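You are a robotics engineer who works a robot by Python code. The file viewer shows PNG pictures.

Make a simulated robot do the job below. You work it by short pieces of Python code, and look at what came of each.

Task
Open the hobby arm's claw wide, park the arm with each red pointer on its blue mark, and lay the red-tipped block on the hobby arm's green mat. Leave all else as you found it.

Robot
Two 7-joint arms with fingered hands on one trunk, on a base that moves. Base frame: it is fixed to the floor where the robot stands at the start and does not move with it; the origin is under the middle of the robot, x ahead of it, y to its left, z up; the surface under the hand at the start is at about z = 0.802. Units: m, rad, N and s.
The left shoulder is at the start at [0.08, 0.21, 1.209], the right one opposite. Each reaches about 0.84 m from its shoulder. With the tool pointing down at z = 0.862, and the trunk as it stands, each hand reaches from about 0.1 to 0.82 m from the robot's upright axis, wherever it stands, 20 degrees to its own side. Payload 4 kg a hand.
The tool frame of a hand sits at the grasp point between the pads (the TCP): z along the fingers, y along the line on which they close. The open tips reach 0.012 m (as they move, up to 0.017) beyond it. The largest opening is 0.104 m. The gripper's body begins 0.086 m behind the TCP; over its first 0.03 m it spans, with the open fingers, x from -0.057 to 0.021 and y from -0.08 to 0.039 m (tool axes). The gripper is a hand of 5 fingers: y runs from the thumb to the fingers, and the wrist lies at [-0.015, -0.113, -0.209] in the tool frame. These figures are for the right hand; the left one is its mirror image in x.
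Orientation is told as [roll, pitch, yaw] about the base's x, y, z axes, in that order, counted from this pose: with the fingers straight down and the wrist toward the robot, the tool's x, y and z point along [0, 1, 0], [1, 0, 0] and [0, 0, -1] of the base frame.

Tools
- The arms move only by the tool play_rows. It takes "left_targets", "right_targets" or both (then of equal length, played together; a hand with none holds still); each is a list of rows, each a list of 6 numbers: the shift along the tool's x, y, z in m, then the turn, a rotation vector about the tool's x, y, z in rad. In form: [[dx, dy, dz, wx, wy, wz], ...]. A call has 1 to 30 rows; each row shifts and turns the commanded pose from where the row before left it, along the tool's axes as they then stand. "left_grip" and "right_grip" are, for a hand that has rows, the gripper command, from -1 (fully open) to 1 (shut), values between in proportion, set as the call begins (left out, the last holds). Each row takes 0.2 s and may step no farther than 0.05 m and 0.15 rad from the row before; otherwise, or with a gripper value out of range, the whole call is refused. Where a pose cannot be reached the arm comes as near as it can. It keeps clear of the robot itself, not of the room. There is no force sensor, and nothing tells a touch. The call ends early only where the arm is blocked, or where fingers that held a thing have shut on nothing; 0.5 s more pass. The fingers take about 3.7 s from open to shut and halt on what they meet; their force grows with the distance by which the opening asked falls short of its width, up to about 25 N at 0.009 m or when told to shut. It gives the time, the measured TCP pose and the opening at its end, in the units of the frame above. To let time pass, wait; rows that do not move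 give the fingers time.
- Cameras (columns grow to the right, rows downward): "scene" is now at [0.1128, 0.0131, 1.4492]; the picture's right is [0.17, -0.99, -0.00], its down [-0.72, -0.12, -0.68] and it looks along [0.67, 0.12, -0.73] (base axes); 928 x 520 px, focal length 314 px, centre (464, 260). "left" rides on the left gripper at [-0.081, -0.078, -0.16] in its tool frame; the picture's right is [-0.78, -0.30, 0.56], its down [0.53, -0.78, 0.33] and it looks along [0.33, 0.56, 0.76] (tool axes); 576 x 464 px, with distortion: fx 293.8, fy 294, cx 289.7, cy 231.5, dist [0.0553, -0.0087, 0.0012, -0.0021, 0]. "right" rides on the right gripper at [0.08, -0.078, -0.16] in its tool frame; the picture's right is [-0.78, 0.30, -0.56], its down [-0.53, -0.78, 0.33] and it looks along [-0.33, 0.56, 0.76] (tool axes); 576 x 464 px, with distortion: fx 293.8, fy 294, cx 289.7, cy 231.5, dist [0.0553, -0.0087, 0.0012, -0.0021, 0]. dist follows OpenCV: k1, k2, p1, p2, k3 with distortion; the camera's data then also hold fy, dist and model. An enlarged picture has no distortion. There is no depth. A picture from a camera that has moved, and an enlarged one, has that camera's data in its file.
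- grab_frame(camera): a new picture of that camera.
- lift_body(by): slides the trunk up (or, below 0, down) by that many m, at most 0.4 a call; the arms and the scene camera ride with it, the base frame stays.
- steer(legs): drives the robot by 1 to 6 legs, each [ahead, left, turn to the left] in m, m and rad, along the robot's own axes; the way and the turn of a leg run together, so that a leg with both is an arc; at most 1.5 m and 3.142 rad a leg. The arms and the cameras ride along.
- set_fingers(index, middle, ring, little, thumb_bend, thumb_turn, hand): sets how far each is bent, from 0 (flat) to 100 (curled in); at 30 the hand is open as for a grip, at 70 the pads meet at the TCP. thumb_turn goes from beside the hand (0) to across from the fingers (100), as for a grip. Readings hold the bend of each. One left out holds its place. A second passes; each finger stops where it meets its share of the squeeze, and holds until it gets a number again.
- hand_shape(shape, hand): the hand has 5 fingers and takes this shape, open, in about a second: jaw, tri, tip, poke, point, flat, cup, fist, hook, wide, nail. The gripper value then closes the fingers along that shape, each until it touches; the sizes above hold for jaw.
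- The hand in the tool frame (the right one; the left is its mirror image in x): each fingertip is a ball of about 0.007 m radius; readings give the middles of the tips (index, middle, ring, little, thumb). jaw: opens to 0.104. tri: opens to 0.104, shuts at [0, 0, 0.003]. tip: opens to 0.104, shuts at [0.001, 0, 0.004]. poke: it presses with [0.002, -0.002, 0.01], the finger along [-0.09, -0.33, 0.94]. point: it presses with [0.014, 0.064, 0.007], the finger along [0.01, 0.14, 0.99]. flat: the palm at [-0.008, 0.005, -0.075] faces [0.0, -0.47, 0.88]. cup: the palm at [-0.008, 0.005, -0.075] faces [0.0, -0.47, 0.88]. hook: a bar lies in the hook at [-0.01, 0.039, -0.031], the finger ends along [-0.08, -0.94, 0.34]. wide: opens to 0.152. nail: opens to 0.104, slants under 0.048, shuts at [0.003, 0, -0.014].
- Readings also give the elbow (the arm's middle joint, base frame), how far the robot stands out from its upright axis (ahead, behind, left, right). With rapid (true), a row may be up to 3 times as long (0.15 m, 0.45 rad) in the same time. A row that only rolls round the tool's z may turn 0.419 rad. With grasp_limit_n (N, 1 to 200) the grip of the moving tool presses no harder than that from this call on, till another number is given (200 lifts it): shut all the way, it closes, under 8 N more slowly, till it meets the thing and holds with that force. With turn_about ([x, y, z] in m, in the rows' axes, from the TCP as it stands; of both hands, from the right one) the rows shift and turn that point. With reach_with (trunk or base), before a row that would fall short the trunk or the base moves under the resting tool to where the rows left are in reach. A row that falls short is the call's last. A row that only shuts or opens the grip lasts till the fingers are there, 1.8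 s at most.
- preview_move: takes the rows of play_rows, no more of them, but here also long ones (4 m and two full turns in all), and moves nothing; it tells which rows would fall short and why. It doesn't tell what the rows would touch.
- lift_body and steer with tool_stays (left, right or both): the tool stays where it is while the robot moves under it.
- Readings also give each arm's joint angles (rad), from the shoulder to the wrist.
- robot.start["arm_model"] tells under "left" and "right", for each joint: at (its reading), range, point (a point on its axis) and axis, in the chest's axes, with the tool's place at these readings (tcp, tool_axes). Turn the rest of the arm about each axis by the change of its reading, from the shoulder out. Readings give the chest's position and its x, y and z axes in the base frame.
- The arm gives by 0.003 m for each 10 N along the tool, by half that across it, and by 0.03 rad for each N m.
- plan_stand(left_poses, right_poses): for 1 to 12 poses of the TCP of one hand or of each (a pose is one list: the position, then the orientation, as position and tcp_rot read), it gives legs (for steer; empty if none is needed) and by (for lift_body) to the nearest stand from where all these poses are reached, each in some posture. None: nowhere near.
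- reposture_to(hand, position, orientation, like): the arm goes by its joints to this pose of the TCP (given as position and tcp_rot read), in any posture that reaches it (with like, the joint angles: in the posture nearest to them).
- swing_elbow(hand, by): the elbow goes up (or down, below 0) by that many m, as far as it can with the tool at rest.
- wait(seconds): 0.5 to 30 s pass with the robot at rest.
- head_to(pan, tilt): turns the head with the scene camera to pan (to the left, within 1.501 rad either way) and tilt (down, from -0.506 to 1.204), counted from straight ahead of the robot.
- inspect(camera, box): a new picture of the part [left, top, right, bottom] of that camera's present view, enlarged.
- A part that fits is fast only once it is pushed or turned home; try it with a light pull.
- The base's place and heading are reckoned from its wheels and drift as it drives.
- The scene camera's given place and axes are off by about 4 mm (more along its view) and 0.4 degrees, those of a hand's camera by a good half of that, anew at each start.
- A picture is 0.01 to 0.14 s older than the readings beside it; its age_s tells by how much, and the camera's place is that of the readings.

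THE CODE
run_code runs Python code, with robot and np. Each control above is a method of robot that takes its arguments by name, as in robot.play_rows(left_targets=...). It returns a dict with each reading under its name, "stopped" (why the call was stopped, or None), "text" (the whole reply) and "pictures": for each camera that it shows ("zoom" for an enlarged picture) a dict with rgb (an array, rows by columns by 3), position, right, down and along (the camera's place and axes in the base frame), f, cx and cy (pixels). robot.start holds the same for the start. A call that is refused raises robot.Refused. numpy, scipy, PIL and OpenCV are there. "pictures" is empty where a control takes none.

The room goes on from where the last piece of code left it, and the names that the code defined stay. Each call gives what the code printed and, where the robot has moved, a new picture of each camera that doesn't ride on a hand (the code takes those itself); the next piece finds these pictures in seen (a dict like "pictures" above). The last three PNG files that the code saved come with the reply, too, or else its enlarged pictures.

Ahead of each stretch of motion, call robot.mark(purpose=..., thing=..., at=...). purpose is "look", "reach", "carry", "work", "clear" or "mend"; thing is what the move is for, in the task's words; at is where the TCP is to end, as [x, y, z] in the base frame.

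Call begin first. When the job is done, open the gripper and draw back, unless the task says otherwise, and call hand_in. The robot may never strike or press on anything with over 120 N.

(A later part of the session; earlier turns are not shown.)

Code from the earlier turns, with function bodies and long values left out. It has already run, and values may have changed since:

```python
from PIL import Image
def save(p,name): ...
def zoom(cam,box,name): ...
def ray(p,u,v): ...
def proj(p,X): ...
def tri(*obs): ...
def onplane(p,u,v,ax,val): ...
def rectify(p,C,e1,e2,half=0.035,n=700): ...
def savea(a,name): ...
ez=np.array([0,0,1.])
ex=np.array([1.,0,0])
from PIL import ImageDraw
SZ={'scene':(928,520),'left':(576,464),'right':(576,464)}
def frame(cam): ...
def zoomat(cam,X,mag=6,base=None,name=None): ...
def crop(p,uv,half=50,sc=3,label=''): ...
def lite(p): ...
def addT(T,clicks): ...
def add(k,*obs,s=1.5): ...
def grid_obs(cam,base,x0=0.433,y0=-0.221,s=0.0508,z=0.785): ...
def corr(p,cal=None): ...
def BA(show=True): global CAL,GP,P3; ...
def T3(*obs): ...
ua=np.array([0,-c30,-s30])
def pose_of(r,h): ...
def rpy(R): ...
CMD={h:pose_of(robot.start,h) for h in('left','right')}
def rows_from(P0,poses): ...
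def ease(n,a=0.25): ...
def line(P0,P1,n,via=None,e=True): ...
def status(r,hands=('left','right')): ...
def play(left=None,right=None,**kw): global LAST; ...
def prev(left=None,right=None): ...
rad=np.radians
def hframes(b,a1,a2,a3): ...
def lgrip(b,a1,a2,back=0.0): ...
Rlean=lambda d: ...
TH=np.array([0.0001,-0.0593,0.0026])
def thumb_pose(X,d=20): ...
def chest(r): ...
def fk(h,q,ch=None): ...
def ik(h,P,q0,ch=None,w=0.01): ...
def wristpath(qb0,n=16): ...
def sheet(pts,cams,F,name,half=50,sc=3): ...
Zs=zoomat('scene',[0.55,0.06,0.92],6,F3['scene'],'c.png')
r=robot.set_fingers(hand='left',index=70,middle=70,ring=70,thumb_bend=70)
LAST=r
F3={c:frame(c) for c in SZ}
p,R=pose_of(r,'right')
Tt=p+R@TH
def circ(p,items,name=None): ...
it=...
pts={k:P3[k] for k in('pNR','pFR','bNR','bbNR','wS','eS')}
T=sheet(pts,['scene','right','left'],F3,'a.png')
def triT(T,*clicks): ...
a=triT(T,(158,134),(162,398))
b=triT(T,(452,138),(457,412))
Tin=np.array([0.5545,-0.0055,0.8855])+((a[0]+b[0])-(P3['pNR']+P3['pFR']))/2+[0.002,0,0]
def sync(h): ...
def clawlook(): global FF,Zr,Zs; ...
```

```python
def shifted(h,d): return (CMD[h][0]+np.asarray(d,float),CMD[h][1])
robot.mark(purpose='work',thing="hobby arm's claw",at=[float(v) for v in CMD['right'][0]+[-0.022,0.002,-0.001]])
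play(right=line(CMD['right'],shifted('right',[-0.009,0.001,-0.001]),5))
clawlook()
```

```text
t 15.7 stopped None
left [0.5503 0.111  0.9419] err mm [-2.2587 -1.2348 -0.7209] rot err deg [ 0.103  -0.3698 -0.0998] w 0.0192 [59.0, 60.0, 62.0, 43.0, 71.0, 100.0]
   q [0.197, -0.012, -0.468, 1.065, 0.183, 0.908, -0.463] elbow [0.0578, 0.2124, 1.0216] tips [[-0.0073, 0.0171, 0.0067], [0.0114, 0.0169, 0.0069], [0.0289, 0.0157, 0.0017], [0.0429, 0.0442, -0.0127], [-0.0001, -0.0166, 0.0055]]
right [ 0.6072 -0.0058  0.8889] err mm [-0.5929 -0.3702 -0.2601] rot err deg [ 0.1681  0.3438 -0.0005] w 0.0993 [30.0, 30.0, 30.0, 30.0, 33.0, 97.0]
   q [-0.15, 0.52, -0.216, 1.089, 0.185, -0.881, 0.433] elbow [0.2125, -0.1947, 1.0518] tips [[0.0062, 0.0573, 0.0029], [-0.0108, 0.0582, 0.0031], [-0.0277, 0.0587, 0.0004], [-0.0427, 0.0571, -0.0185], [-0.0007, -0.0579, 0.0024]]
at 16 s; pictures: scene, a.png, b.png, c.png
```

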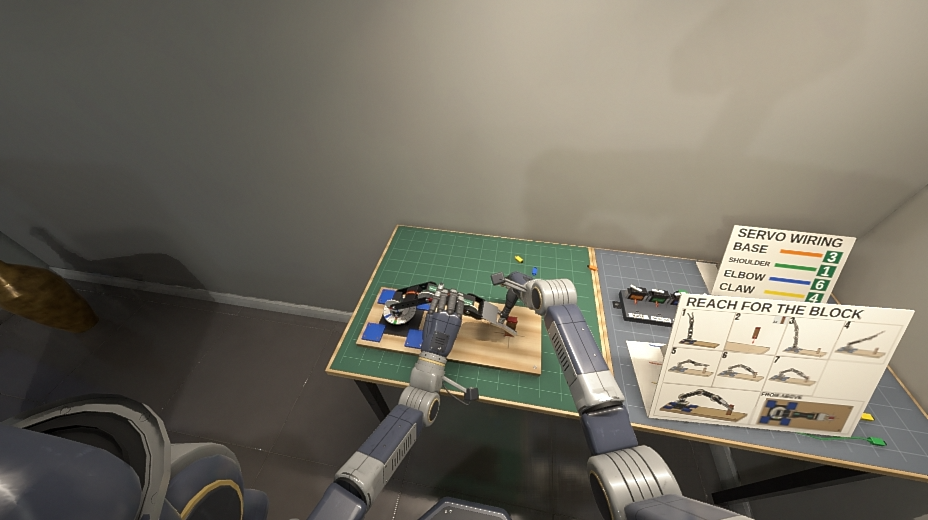

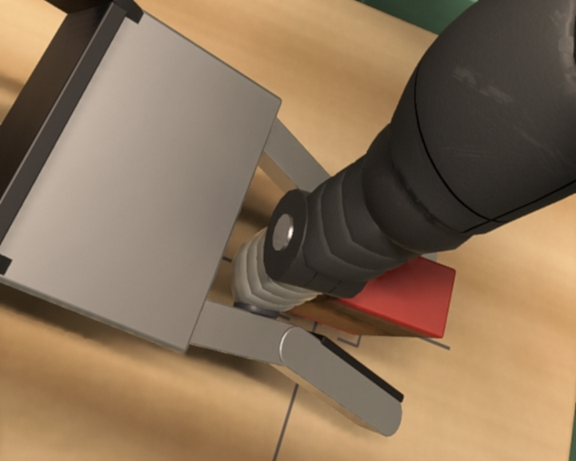

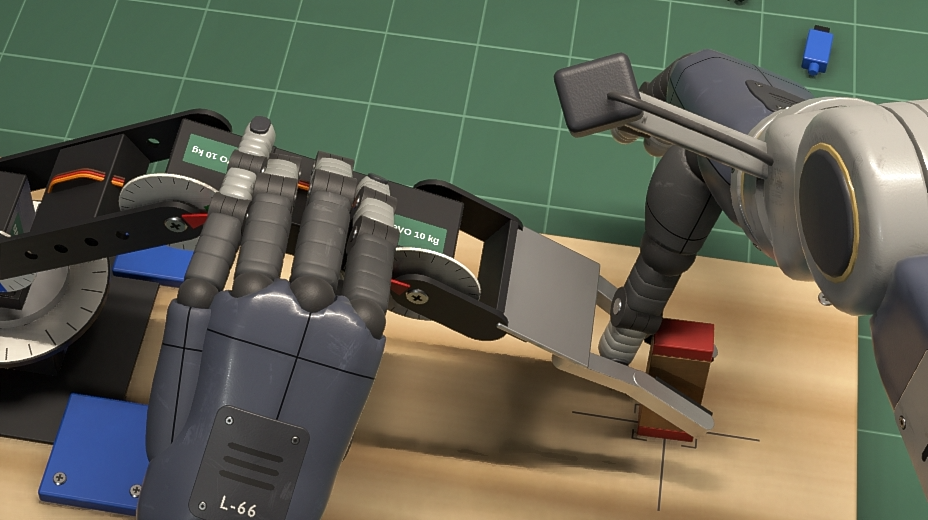

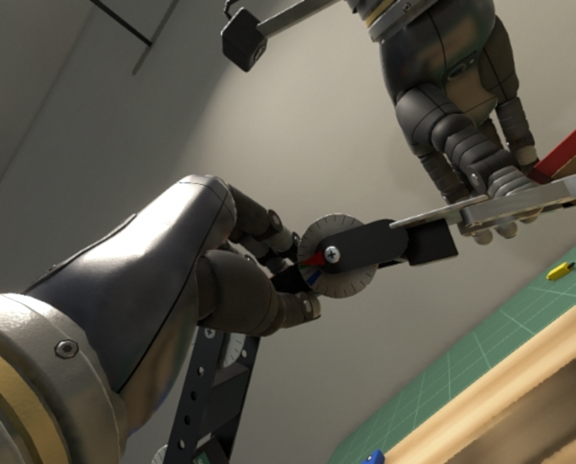

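```python
zoom('scene',[660,300,800,385],'b.png'); zoom('scene',[770,310,910,395],'c.png')
Cc=np.array([0.555,-0.018,0.8855])
def clawrect(name='a.png'):
    savea(np.hstack([rectify(corr(z),Cc,ua,ex,half=0.07,n=700) for z in (zoomat('scene',Cc,6,FF['scene']),zoomat('right',Cc,1.5,FF['right']))]),name)
clawrect()
```

```text
at 16 s; pictures: b.png, c.png, a.png
```

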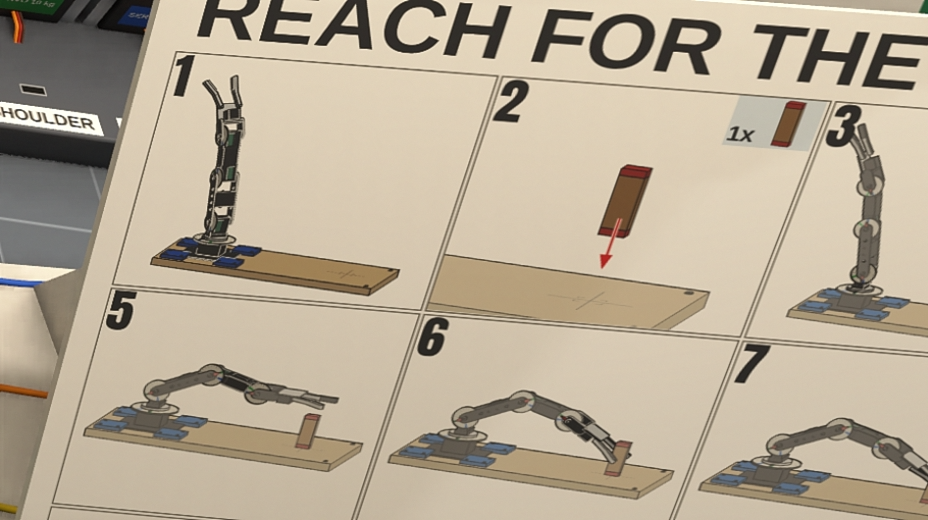

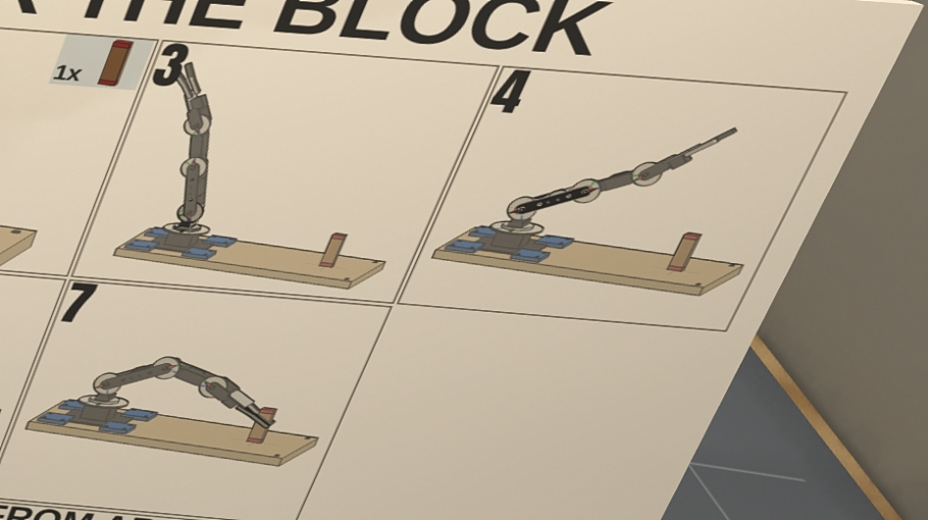

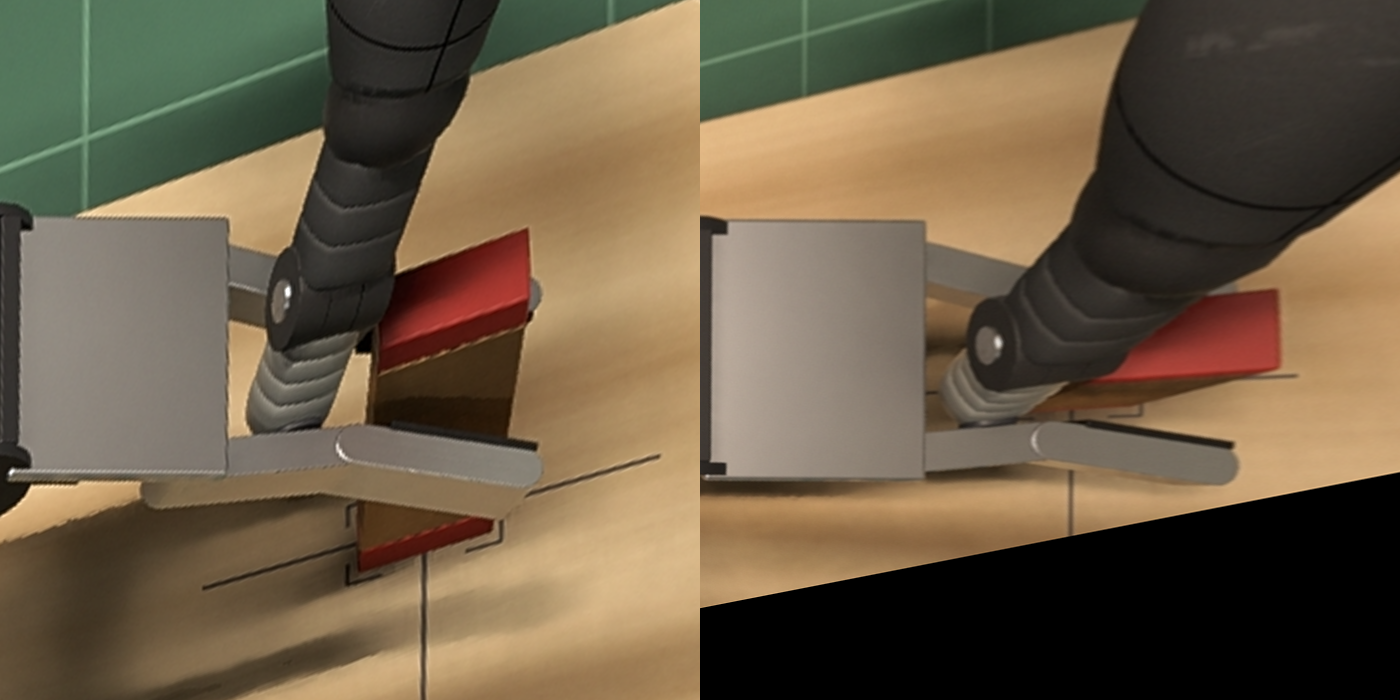

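```python
play(right=line(CMD['right'],shifted('right',[-0.008,0,0]),4))
FF={c:frame(c) for c in SZ}; clawrect()
zoom('scene',[678,305,712,330],'b.png')
```

```text
t 17.0 stopped None
left [0.5501 0.111  0.9419] err mm [-2.4587 -1.2348 -0.7209] rot err deg [ 0.103  -0.3698 -0.0998] w 0.0192 [59.0, 60.0, 62.0, 43.0, 71.0, 100.0]
   q [0.197, -0.012, -0.468, 1.065, 0.183, 0.908, -0.463] elbow [0.0578, 0.2124, 1.0216] tips [[-0.0073, 0.0171, 0.0067], [0.0114, 0.0169, 0.0069], [0.0289, 0.0157, 0.0017], [0.0429, 0.0442, -0.0127], [-0.0001, -0.0166, 0.0055]]
right [ 0.5991 -0.0045  0.8888] err mm [-0.6929  0.9298 -0.3601] rot err deg [0.2824 0.2868 0.1139] w 0.0986 [30.0, 30.0, 30.0, 30.0, 33.0, 100.0]
   q [-0.152, 0.492, -0.218, 1.126, 0.175, -0.89, 0.443] elbow [0.2056, -0.1959, 1.0492] tips [[0.0062, 0.0573, 0.0029], [-0.0108, 0.0582, 0.0031], [-0.0277, 0.0587, 0.0004], [-0.0427, 0.0571, -0.0185], [-0.0001, -0.059, 0.0005]]
at 17 s; pictures: scene, a.png, b.png
```

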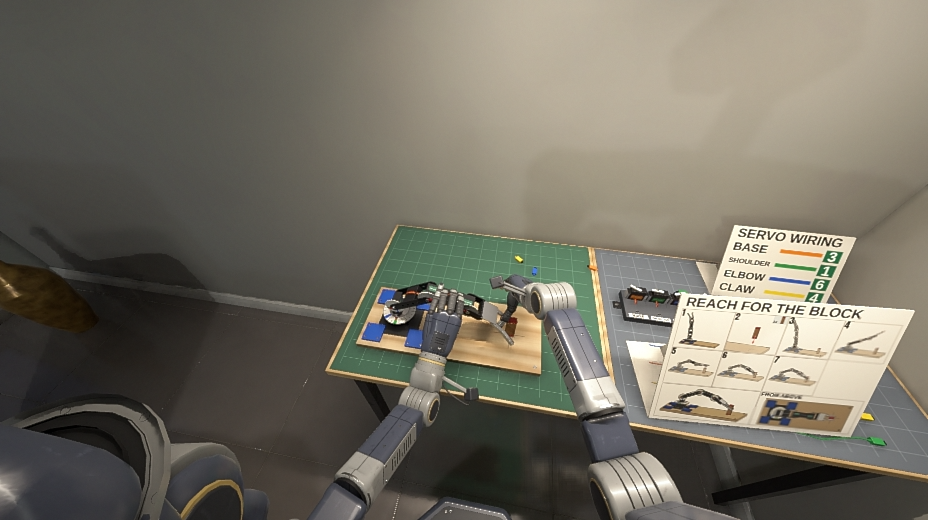

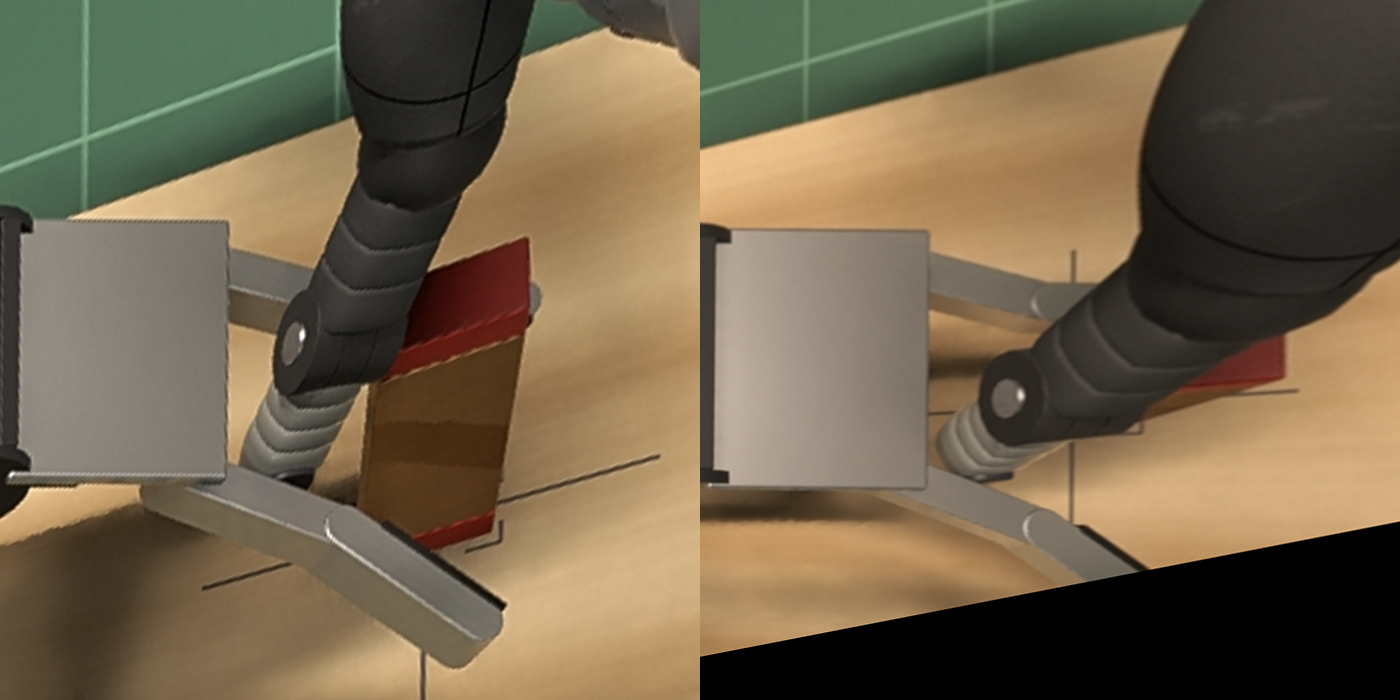

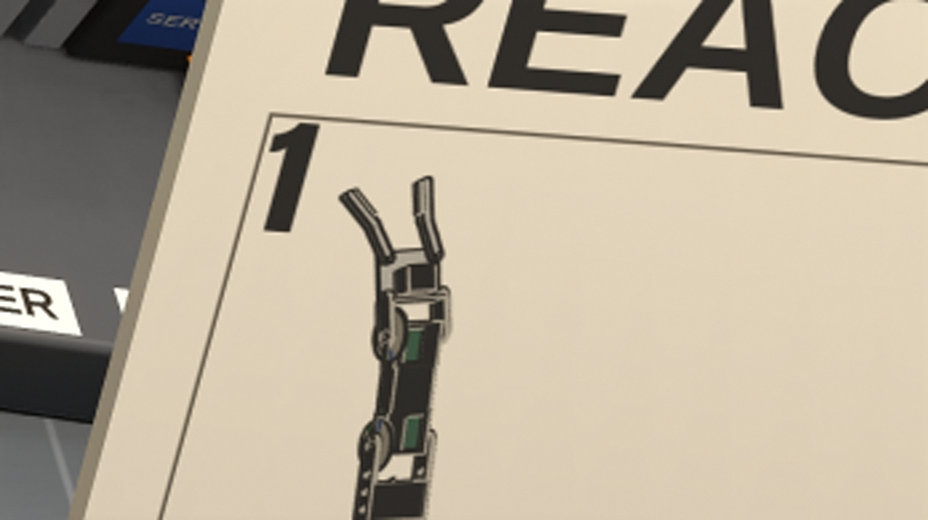

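```python
play(right=line(CMD['right'],shifted('right',[-0.003,0,0]),3),left=line(CMD['left'],shifted('left',[0.001,0,0]),3))
FF={c:frame(c) for c in SZ}; Cc=np.array([0.54,-0.018,0.8855]); clawrect()
```

```text
t 18.1 stopped None
left [0.5507 0.1111 0.942 ] err mm [-2.8587 -1.1348 -0.6209] rot err deg [ 0.1842 -0.2895 -0.2147] w 0.0192 [59.0, 60.0, 62.0, 43.0, 71.0, 100.0]
   q [0.197, -0.01, -0.468, 1.061, 0.182, 0.908, -0.461] elbow [0.0592, 0.2154, 1.0238] tips [[-0.0073, 0.0171, 0.0067], [0.0114, 0.0169, 0.0069], [0.0289, 0.0157, 0.0017], [0.0429, 0.0442, -0.0127], [-0.0001, -0.0166, 0.0055]]
right [ 0.597  -0.0066  0.8877] err mm [ 0.2071 -1.1702 -1.4601] rot err deg [0.2253 0.1148 0.1144] w 0.0989 [30.0, 30.0, 30.0, 30.0, 33.0, 100.0]
   q [-0.15, 0.483, -0.218, 1.138, 0.171, -0.894, 0.443] elbow [0.2015, -0.1951, 1.0484] tips [[0.0062, 0.0573, 0.0029], [-0.0108, 0.0582, 0.0031], [-0.0277, 0.0587, 0.0004], [-0.0427, 0.0571, -0.0185], [0.0009, -0.0569, 0.0007]]
at 18 s; pictures: scene, a.png
```

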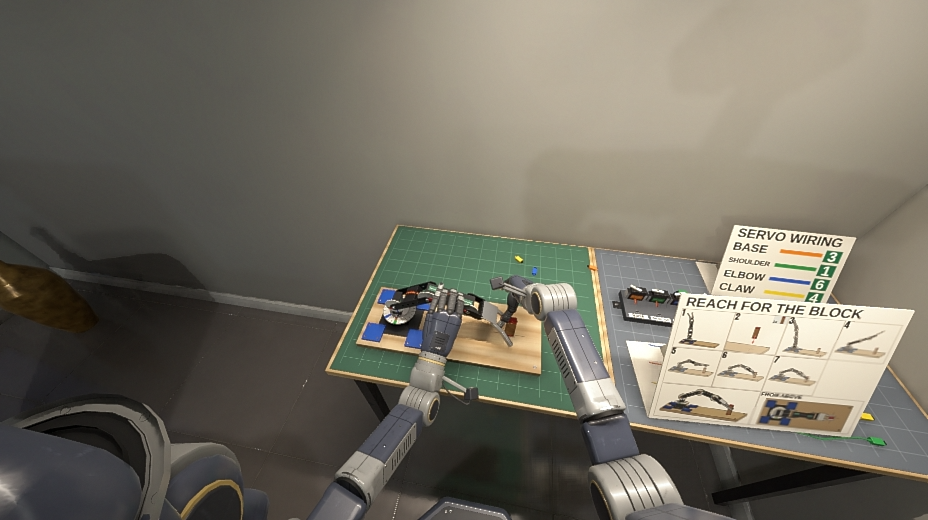

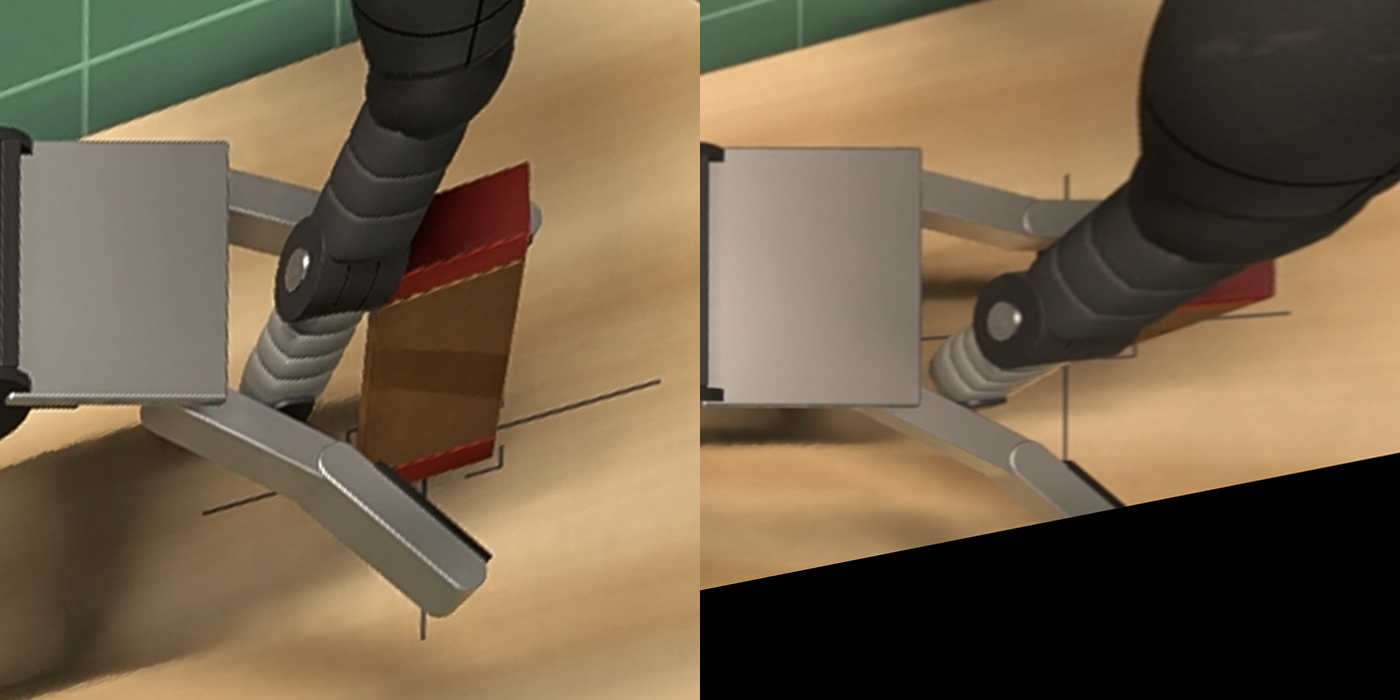

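```python
play(right=line(CMD['right'],shifted('right',[-0.0025,0,0.0005]),2))
FF={c:frame(c) for c in SZ}; clawrect()
```

```text
t 19.0 stopped None
left [0.5503 0.1111 0.942 ] err mm [-3.2587 -1.1348 -0.6209] rot err deg [ 0.1867 -0.3735 -0.1687] w 0.0192 [59.0, 60.0, 62.0, 43.0, 71.0, 100.0]
   q [0.199, -0.01, -0.468, 1.063, 0.18, 0.908, -0.461] elbow [0.0561, 0.2143, 1.024] tips [[-0.0073, 0.0171, 0.0067], [0.0114, 0.0169, 0.0069], [0.0289, 0.0157, 0.0017], [0.0429, 0.0442, -0.0127], [-0.0001, -0.0166, 0.0055]]
right [ 0.5939 -0.006   0.8883] err mm [-0.3929 -0.5702 -1.3601] rot err deg [0.1108 0.0002 0.1719] w 0.0994 [30.0, 30.0, 30.0, 30.0, 33.0, 100.0]
   q [-0.152, 0.476, -0.218, 1.152, 0.168, -0.895, 0.445] elbow [0.2002, -0.197, 1.0474] tips [[0.0062, 0.0573, 0.0029], [-0.0108, 0.0582, 0.0031], [-0.0277, 0.0587, 0.0004], [-0.0427, 0.0571, -0.0185], [-0.0003, -0.0566, 0.0006]]
at 19 s; pictures: scene, a.png
```

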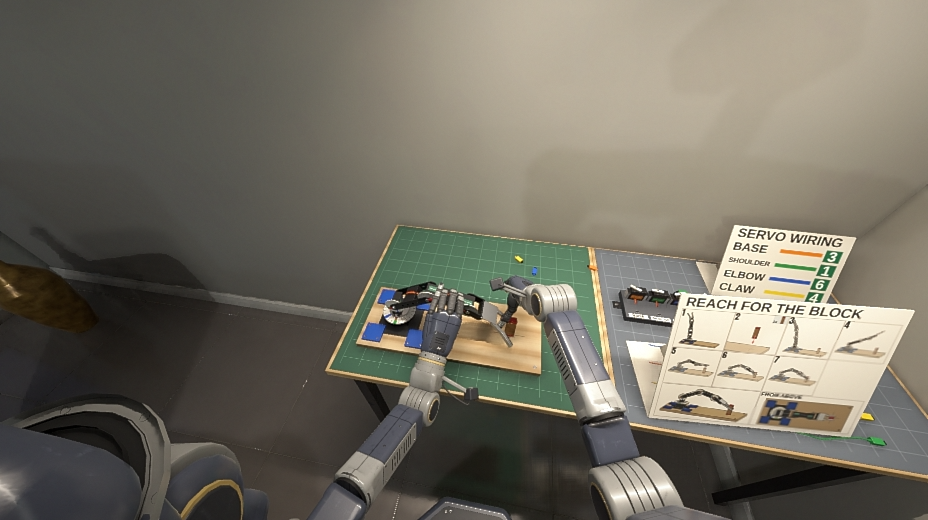

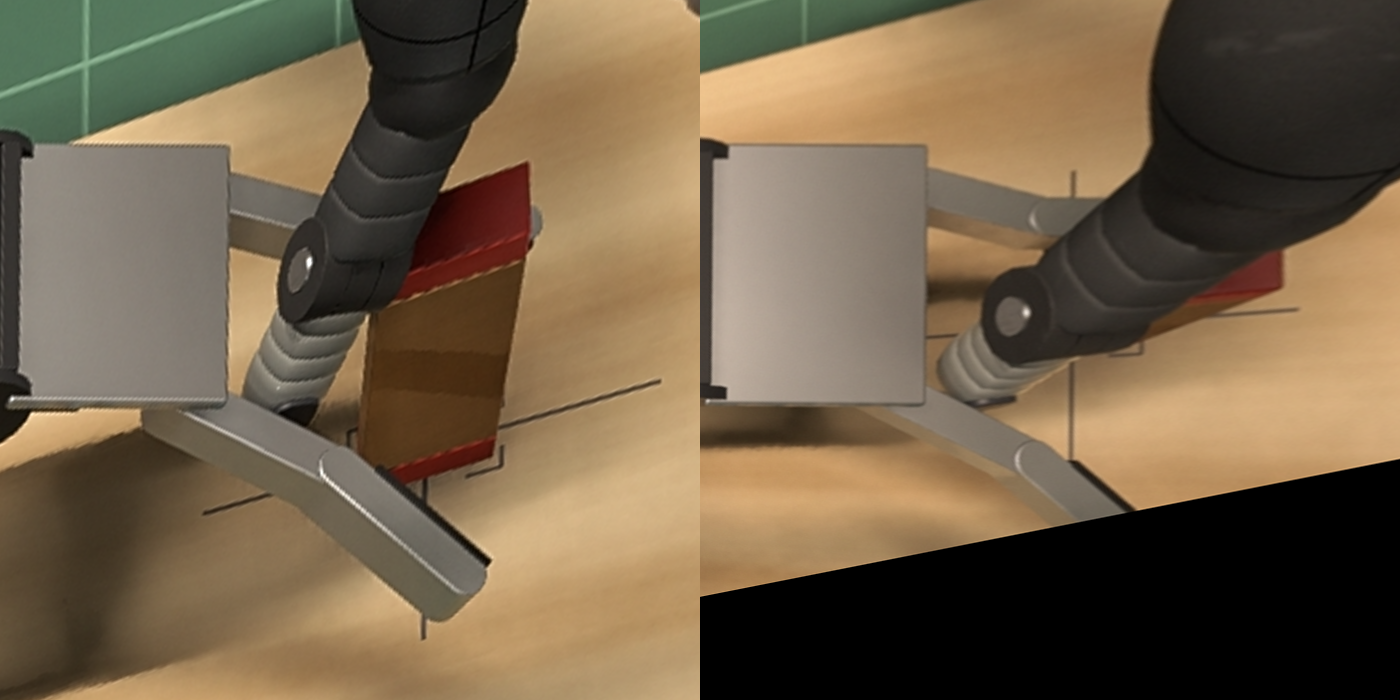

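```python
Wc=np.array([0.5555,0.0735,0.9318])
def rgrip(a3,dx=0.0,back=0.0):
    u=np.array([0,-np.cos(rad(a3)),np.sin(rad(a3))]); R=Rlean(-a3)
    return Wc+0.029*u+[dx,0,0]-(0.003+back)*R[:,2],R
P0=CMD['right']; P1=rgrip(-30)
path=line(P0,P1,14,via=[P0[0]+[0.016,-0.012,0.062],P1[0]+[-0.004,-0.035,0.05]])
for p,R in path: print((p+R@np.array([0,-0.057,0.002])).round(4))
```

```text
[ 0.5379 -0.0052  0.8903]
[ 0.5393 -0.0063  0.8975]
[ 0.5401 -0.0073  0.9086]
[ 0.5386 -0.007   0.9214]
[ 0.5347 -0.005   0.9321]
[ 0.5291 -0.0012  0.94  ]
[0.5224 0.0039 0.945 ]
[0.5154 0.0104 0.9469]
[0.5088 0.018  0.9457]
[0.5032 0.0265 0.9411]
[0.4996 0.0353 0.9335]
[0.4984 0.0422 0.9257]
[0.4984 0.0465 0.9202]
[0.4985 0.0479 0.9182]
at 19 s; pictures: none, as the robot has not moved
```

```python
robot.mark(purpose='reach',thing="hobby arm's wrist bracket",at=[float(v) for v in P1[0]])
play(right=path,right_grip=-0.5)
FF={c:frame(c) for c in SZ}
save(FF['right'],'a.png'); Zs=zoomat('scene',[0.55,0.06,0.92],6,FF['scene'],'b.png'); save(FF['left'],'c.png')
```

```text
t 22.2 stopped None
left [0.5538 0.1098 0.9418] err mm [ 0.2413 -2.4348 -0.8209] rot err deg [ 0.1436 -0.3296 -0.1572] w 0.0192 [59.0, 60.0, 63.0, 43.0, 71.0, 100.0]
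   q [0.195, -0.003, -0.471, 1.058, 0.19, 0.908, -0.466] elbow [0.0578, 0.215, 1.0241] tips [[-0.0073, 0.0171, 0.0067], [0.0114, 0.0169, 0.0069], [0.0295, 0.0146, 0.002], [0.0429, 0.0442, -0.0127], [-0.0001, -0.0166, 0.0055]]
right [0.556  0.0482 0.9189] err mm [ 0.5     1.3147 -0.9981] rot err deg [-0.2059  0.1722 -0.1716] w 0.077 [40.0, 40.0, 40.0, 40.0, 40.0, 99.0]
   q [-0.22, 0.382, -0.211, 1.321, 0.223, -0.902, 0.564] elbow [0.1719, -0.195, 1.0373] tips [[0.006, 0.0463, 0.0047], [-0.0107, 0.0461, 0.0043], [-0.0274, 0.047, -0.0002], [-0.0418, 0.0485, -0.0143], [-0.0004, -0.0466, 0.0025]]
at 22 s; pictures: scene, a.png, b.png, c.png
```

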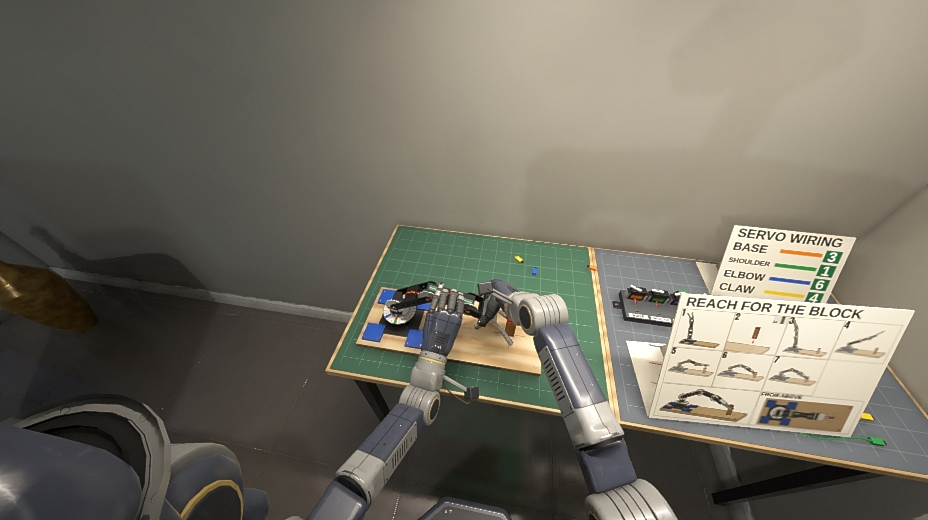

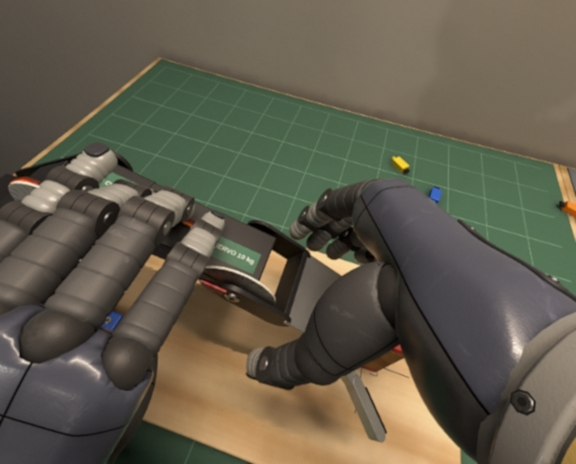

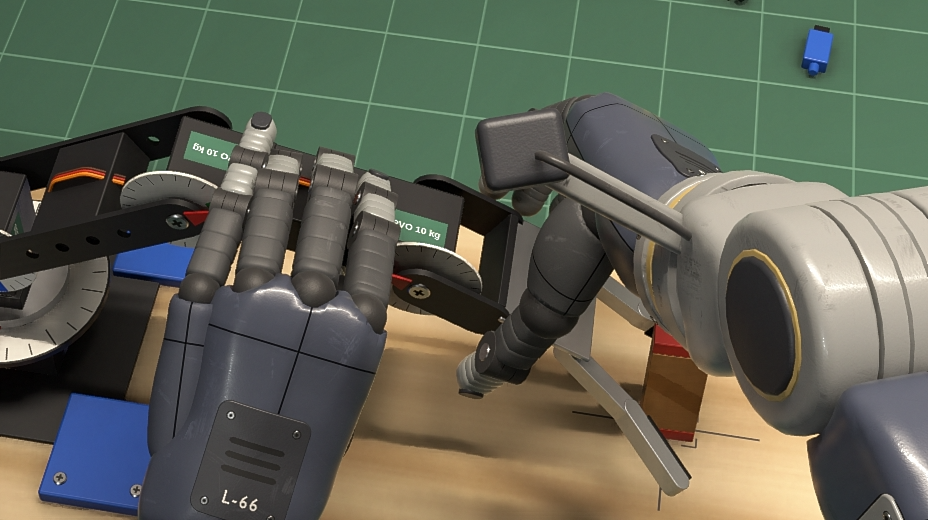

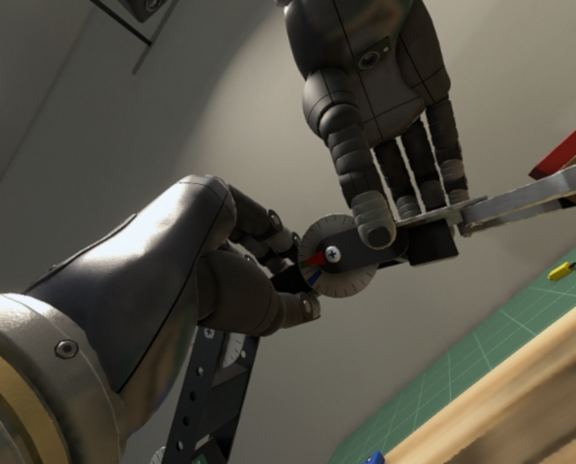

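```python
r=robot.set_fingers(hand='right',index=58,middle=58,thumb_bend=58); LAST=r; status(r,('right',))
if 0.04<r['right_width']<0.058:
    robot.mark(purpose='work',thing="hobby arm's wrist, pointer to its blue mark",at=[float(v) for v in rgrip(0,0.001)[0]])
    play(right=[rgrip(-30+30*t,0.001*min(1,4*t)) for t in ease(10)])
FF={c:frame(c) for c in SZ}
def dial(cam,C,H,mag=3,half=0.04,n=600,off=-0.0205):
    z=zoomat(cam,C+off*H['X'],mag,FF[cam])
    return rectify(corr(z),C+off*H['X'],H['f'],ez,half=half,n=n) if z is not None else np.zeros((n,n,3),'uint8')
H=hframes(0,30,-15,0)
savea(np.hstack([dial('left',H['W'],H),dial('scene',H['E'],H,6),dial('scene',H['S'],H,6)]),'a.png')
Zs=zoomat('scene',[0.55,0.06,0.92],6,FF['scene'],'b.png'); save(FF['right'],'c.png')
```

```text
t 23.4 stopped None
right [0.5567 0.0459 0.9192] err mm [ 1.2    -0.9853 -0.6981] rot err deg [-0.0914  0.1148 -0.2291] w 0.0457 [52.0, 53.0, 40.0, 40.0, 54.0, 98.0]
   q [-0.218, 0.384, -0.209, 1.319, 0.222, -0.902, 0.565] elbow [0.1732, -0.19, 1.0377] tips [[0.0067, 0.0298, 0.0052], [-0.0125, 0.0277, 0.0049], [-0.0274, 0.047, -0.0002], [-0.0418, 0.0485, -0.0143], [0.0024, -0.0295, 0.0038]]
t 25.9 stopped None
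left [0.5523 0.1123 0.9436] err mm [-1.2587  0.0652  0.9791] rot err deg [ 0.1223 -0.5517  0.1033] w 0.0192 [59.0, 61.0, 63.0, 43.0, 71.0, 100.0]
   q [0.195, -0.009, -0.469, 1.063, 0.187, 0.909, -0.464] elbow [0.0583, 0.2185, 1.0225] tips [[-0.0073, 0.0171, 0.0067], [0.0114, 0.0169, 0.0069], [0.0295, 0.0146, 0.002], [0.0429, 0.0442, -0.0127], [-0.0001, -0.0166, 0.0055]]
right [0.5573 0.044  0.9347] err mm [ 0.8 -0.5 -0.1] rot err deg [ 0.0005  0.1719 -0.3438] w 0.0457 [52.0, 52.0, 40.0, 40.0, 54.0, 99.0]
   q [-0.377, 0.59, -0.339, 1.22, -0.229, -1.286, 0.724] elbow [0.223, -0.1617, 1.0641] tips [[0.0067, 0.0298, 0.0052], [-0.0122, 0.0285, 0.0054], [-0.0274, 0.047, -0.0002], [-0.0418, 0.0485, -0.0143], [0.0024, -0.0295, 0.0038]]
at 26 s; pictures: scene, a.png, b.png, c.png
```

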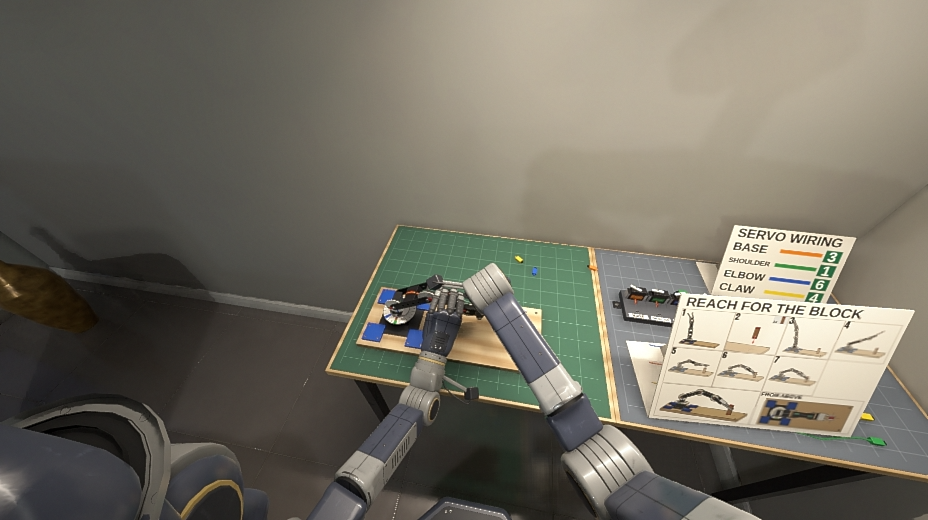

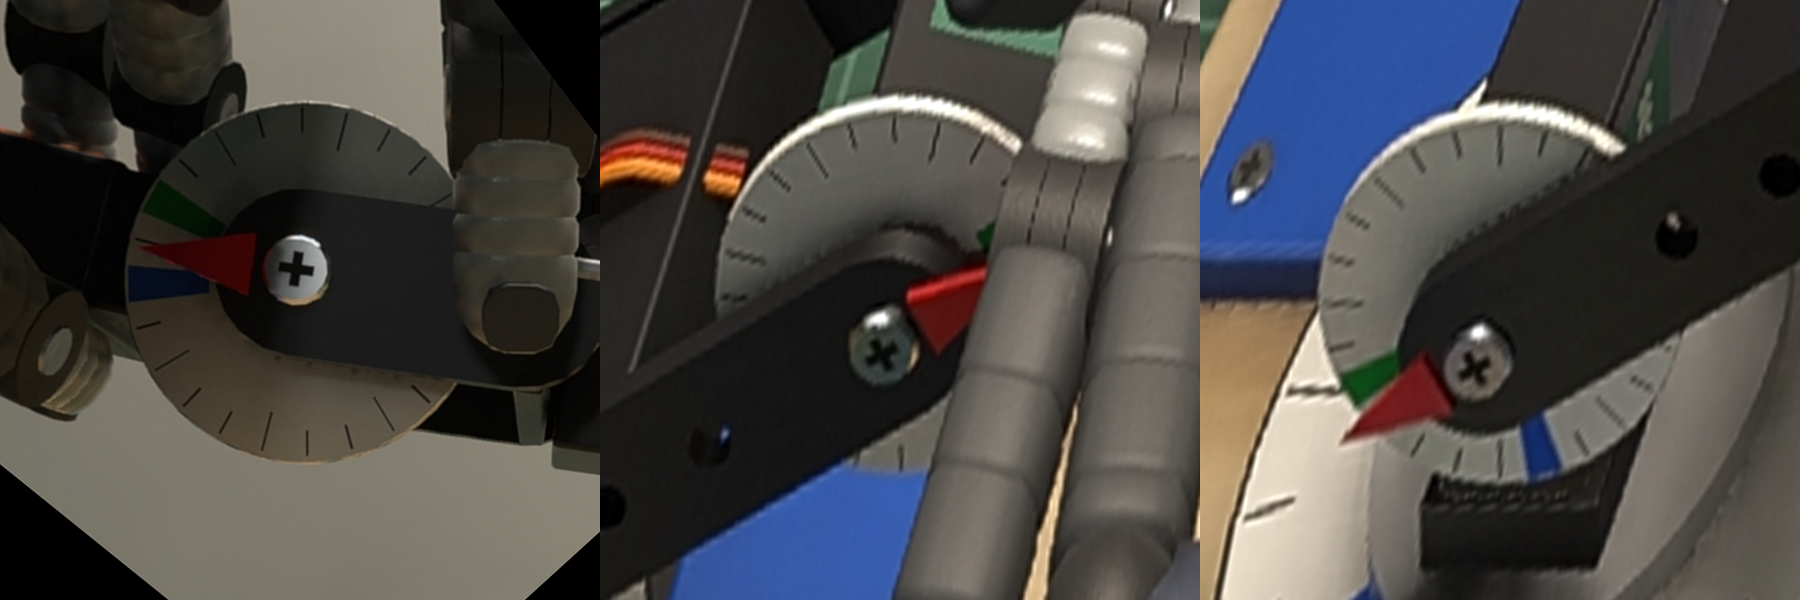

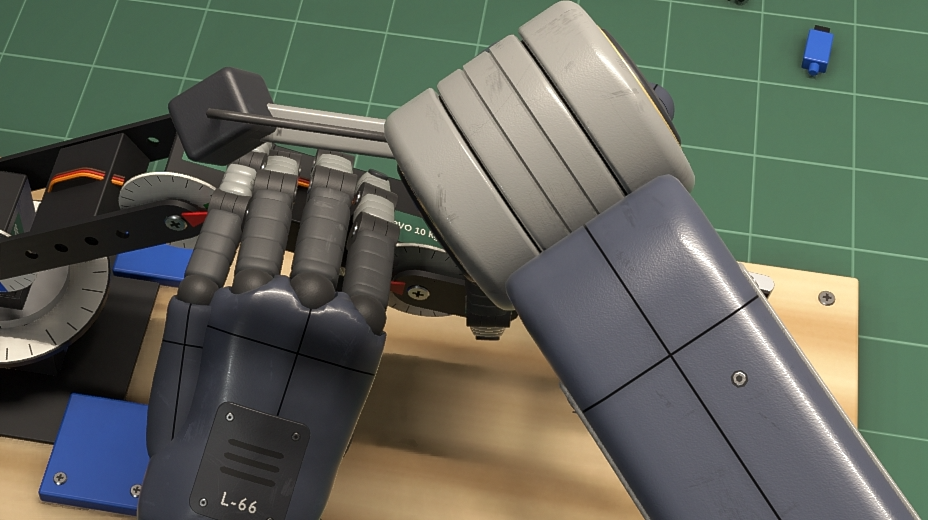

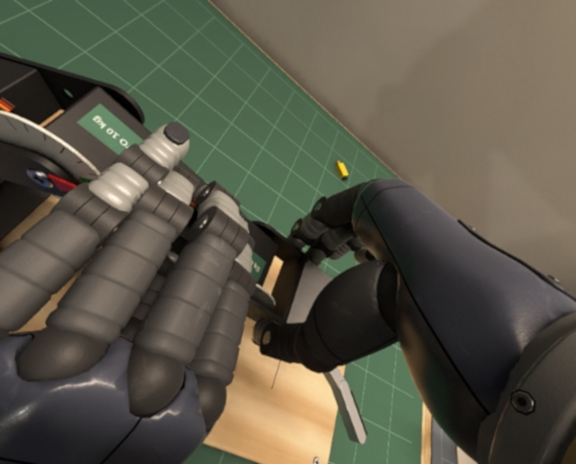

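```python
Pt=(rgrip(9,0.001)[0],Rlean(-4))
play(right=line(CMD['right'],Pt,4))
def wristdial(H,name='a.png'):
    global FF
    FF={c:frame(c) for c in SZ}
    a=dial('left',H['W'],H,n=800); savea(a,name); return a
a=wristdial(H)
```

```text
t 27.0 stopped None
left [0.5524 0.1123 0.9434] err mm [-1.1587  0.0652  0.7791] rot err deg [ 0.1054 -0.4536 -0.0537] w 0.0192 [59.0, 61.0, 63.0, 43.0, 71.0, 100.0]
   q [0.195, -0.007, -0.469, 1.061, 0.188, 0.909, -0.464] elbow [0.0596, 0.2136, 1.0213] tips [[-0.0073, 0.0171, 0.0067], [0.0114, 0.0169, 0.0069], [0.0295, 0.0146, 0.002], [0.0429, 0.0442, -0.0127], [0.0002, -0.0168, 0.0056]]
right [0.557  0.0426 0.9378] err mm [ 0.5    -2.7263 -1.4997] rot err deg [ 0.2778  0.4571 -0.5168] w 0.0456 [52.0, 53.0, 40.0, 40.0, 54.0, 99.0]
   q [-0.4, 0.625, -0.354, 1.187, -0.264, -1.335, 0.73] elbow [0.2307, -0.157, 1.0675] tips [[0.0067, 0.0298, 0.0052], [-0.0121, 0.0282, 0.0058], [-0.0274, 0.047, -0.0002], [-0.0418, 0.0485, -0.0143], [0.0024, -0.0295, 0.0038]]
at 27 s; pictures: scene, a.png
```

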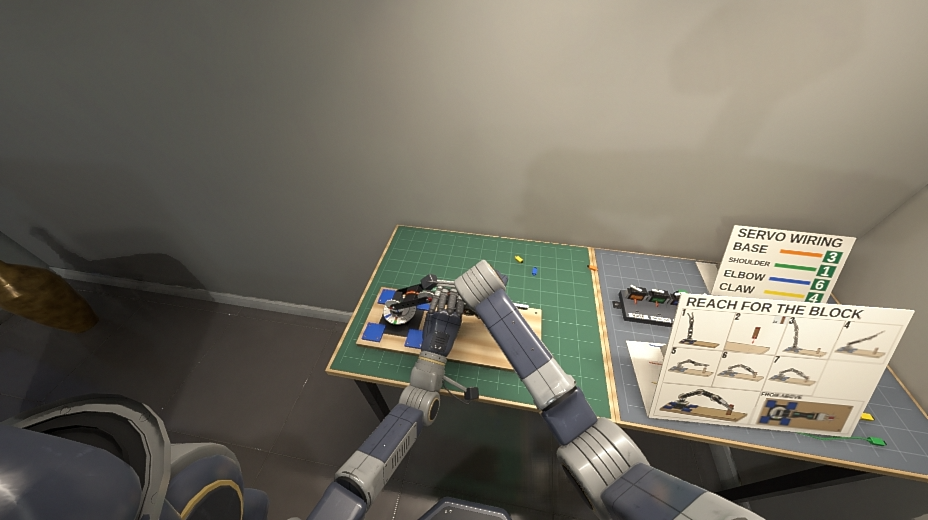

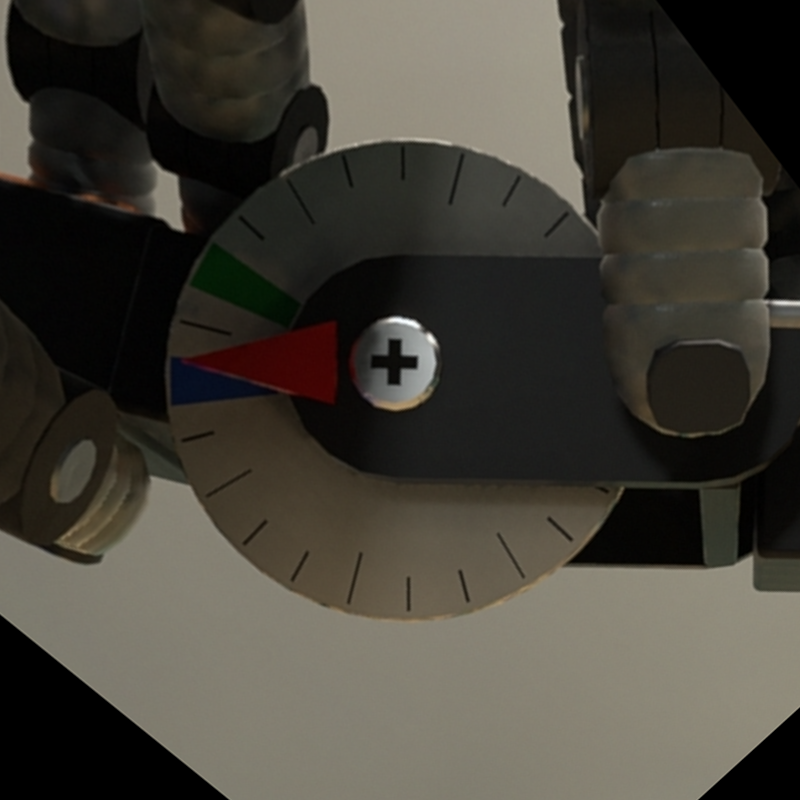

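```python
Pw=(np.array([0.53,-0.155,0.985]),Rlean(15))
robot.mark(purpose='clear',thing="hobby arm's wrist bracket",at=[float(v) for v in Pw[0]])
P0=CMD['right']
play(right=[P0]*3+line(P0,Pw,12,via=[P0[0]+[0,0,0.06],P0[0]+[0,-0.05,0.07]]),right_grip=-0.6)
a=wristdial(H)
Zs=zoomat('scene',[0.55,0.06,0.92],6,FF['scene'],'b.png')
```

```text
t 31.3 stopped None
left [0.5523 0.1093 0.9429] err mm [-1.2587 -2.9348  0.2791] rot err deg [ 0.1465 -0.4134  0.0034] w 0.0192 [59.0, 60.0, 63.0, 43.0, 71.0, 100.0]
   q [0.197, -0.005, -0.468, 1.061, 0.185, 0.906, -0.463] elbow [0.0596, 0.2136, 1.0213] tips [[-0.0073, 0.0171, 0.0067], [0.0114, 0.0169, 0.0069], [0.0295, 0.0146, 0.002], [0.0429, 0.0442, -0.0127], [0.0003, -0.0167, 0.0059]]
right [ 0.5302 -0.1556  0.9832] err mm [ 0.2 -0.6 -1.8] rot err deg [ 0.2981  0.1143 -0.1149] w 0.083 [38.0, 38.0, 38.0, 40.0, 39.0, 98.0]
   q [0.091, 0.319, -0.058, 1.71, 0.251, -1.377, 0.099] elbow [0.1545, -0.2168, 1.029] tips [[0.0058, 0.0486, 0.004], [-0.0111, 0.0492, 0.0035], [-0.0269, 0.0488, 0.0], [-0.0418, 0.0485, -0.0143], [-0.0001, -0.0498, 0.0027]]
at 31 s; pictures: scene, a.png, b.png
```

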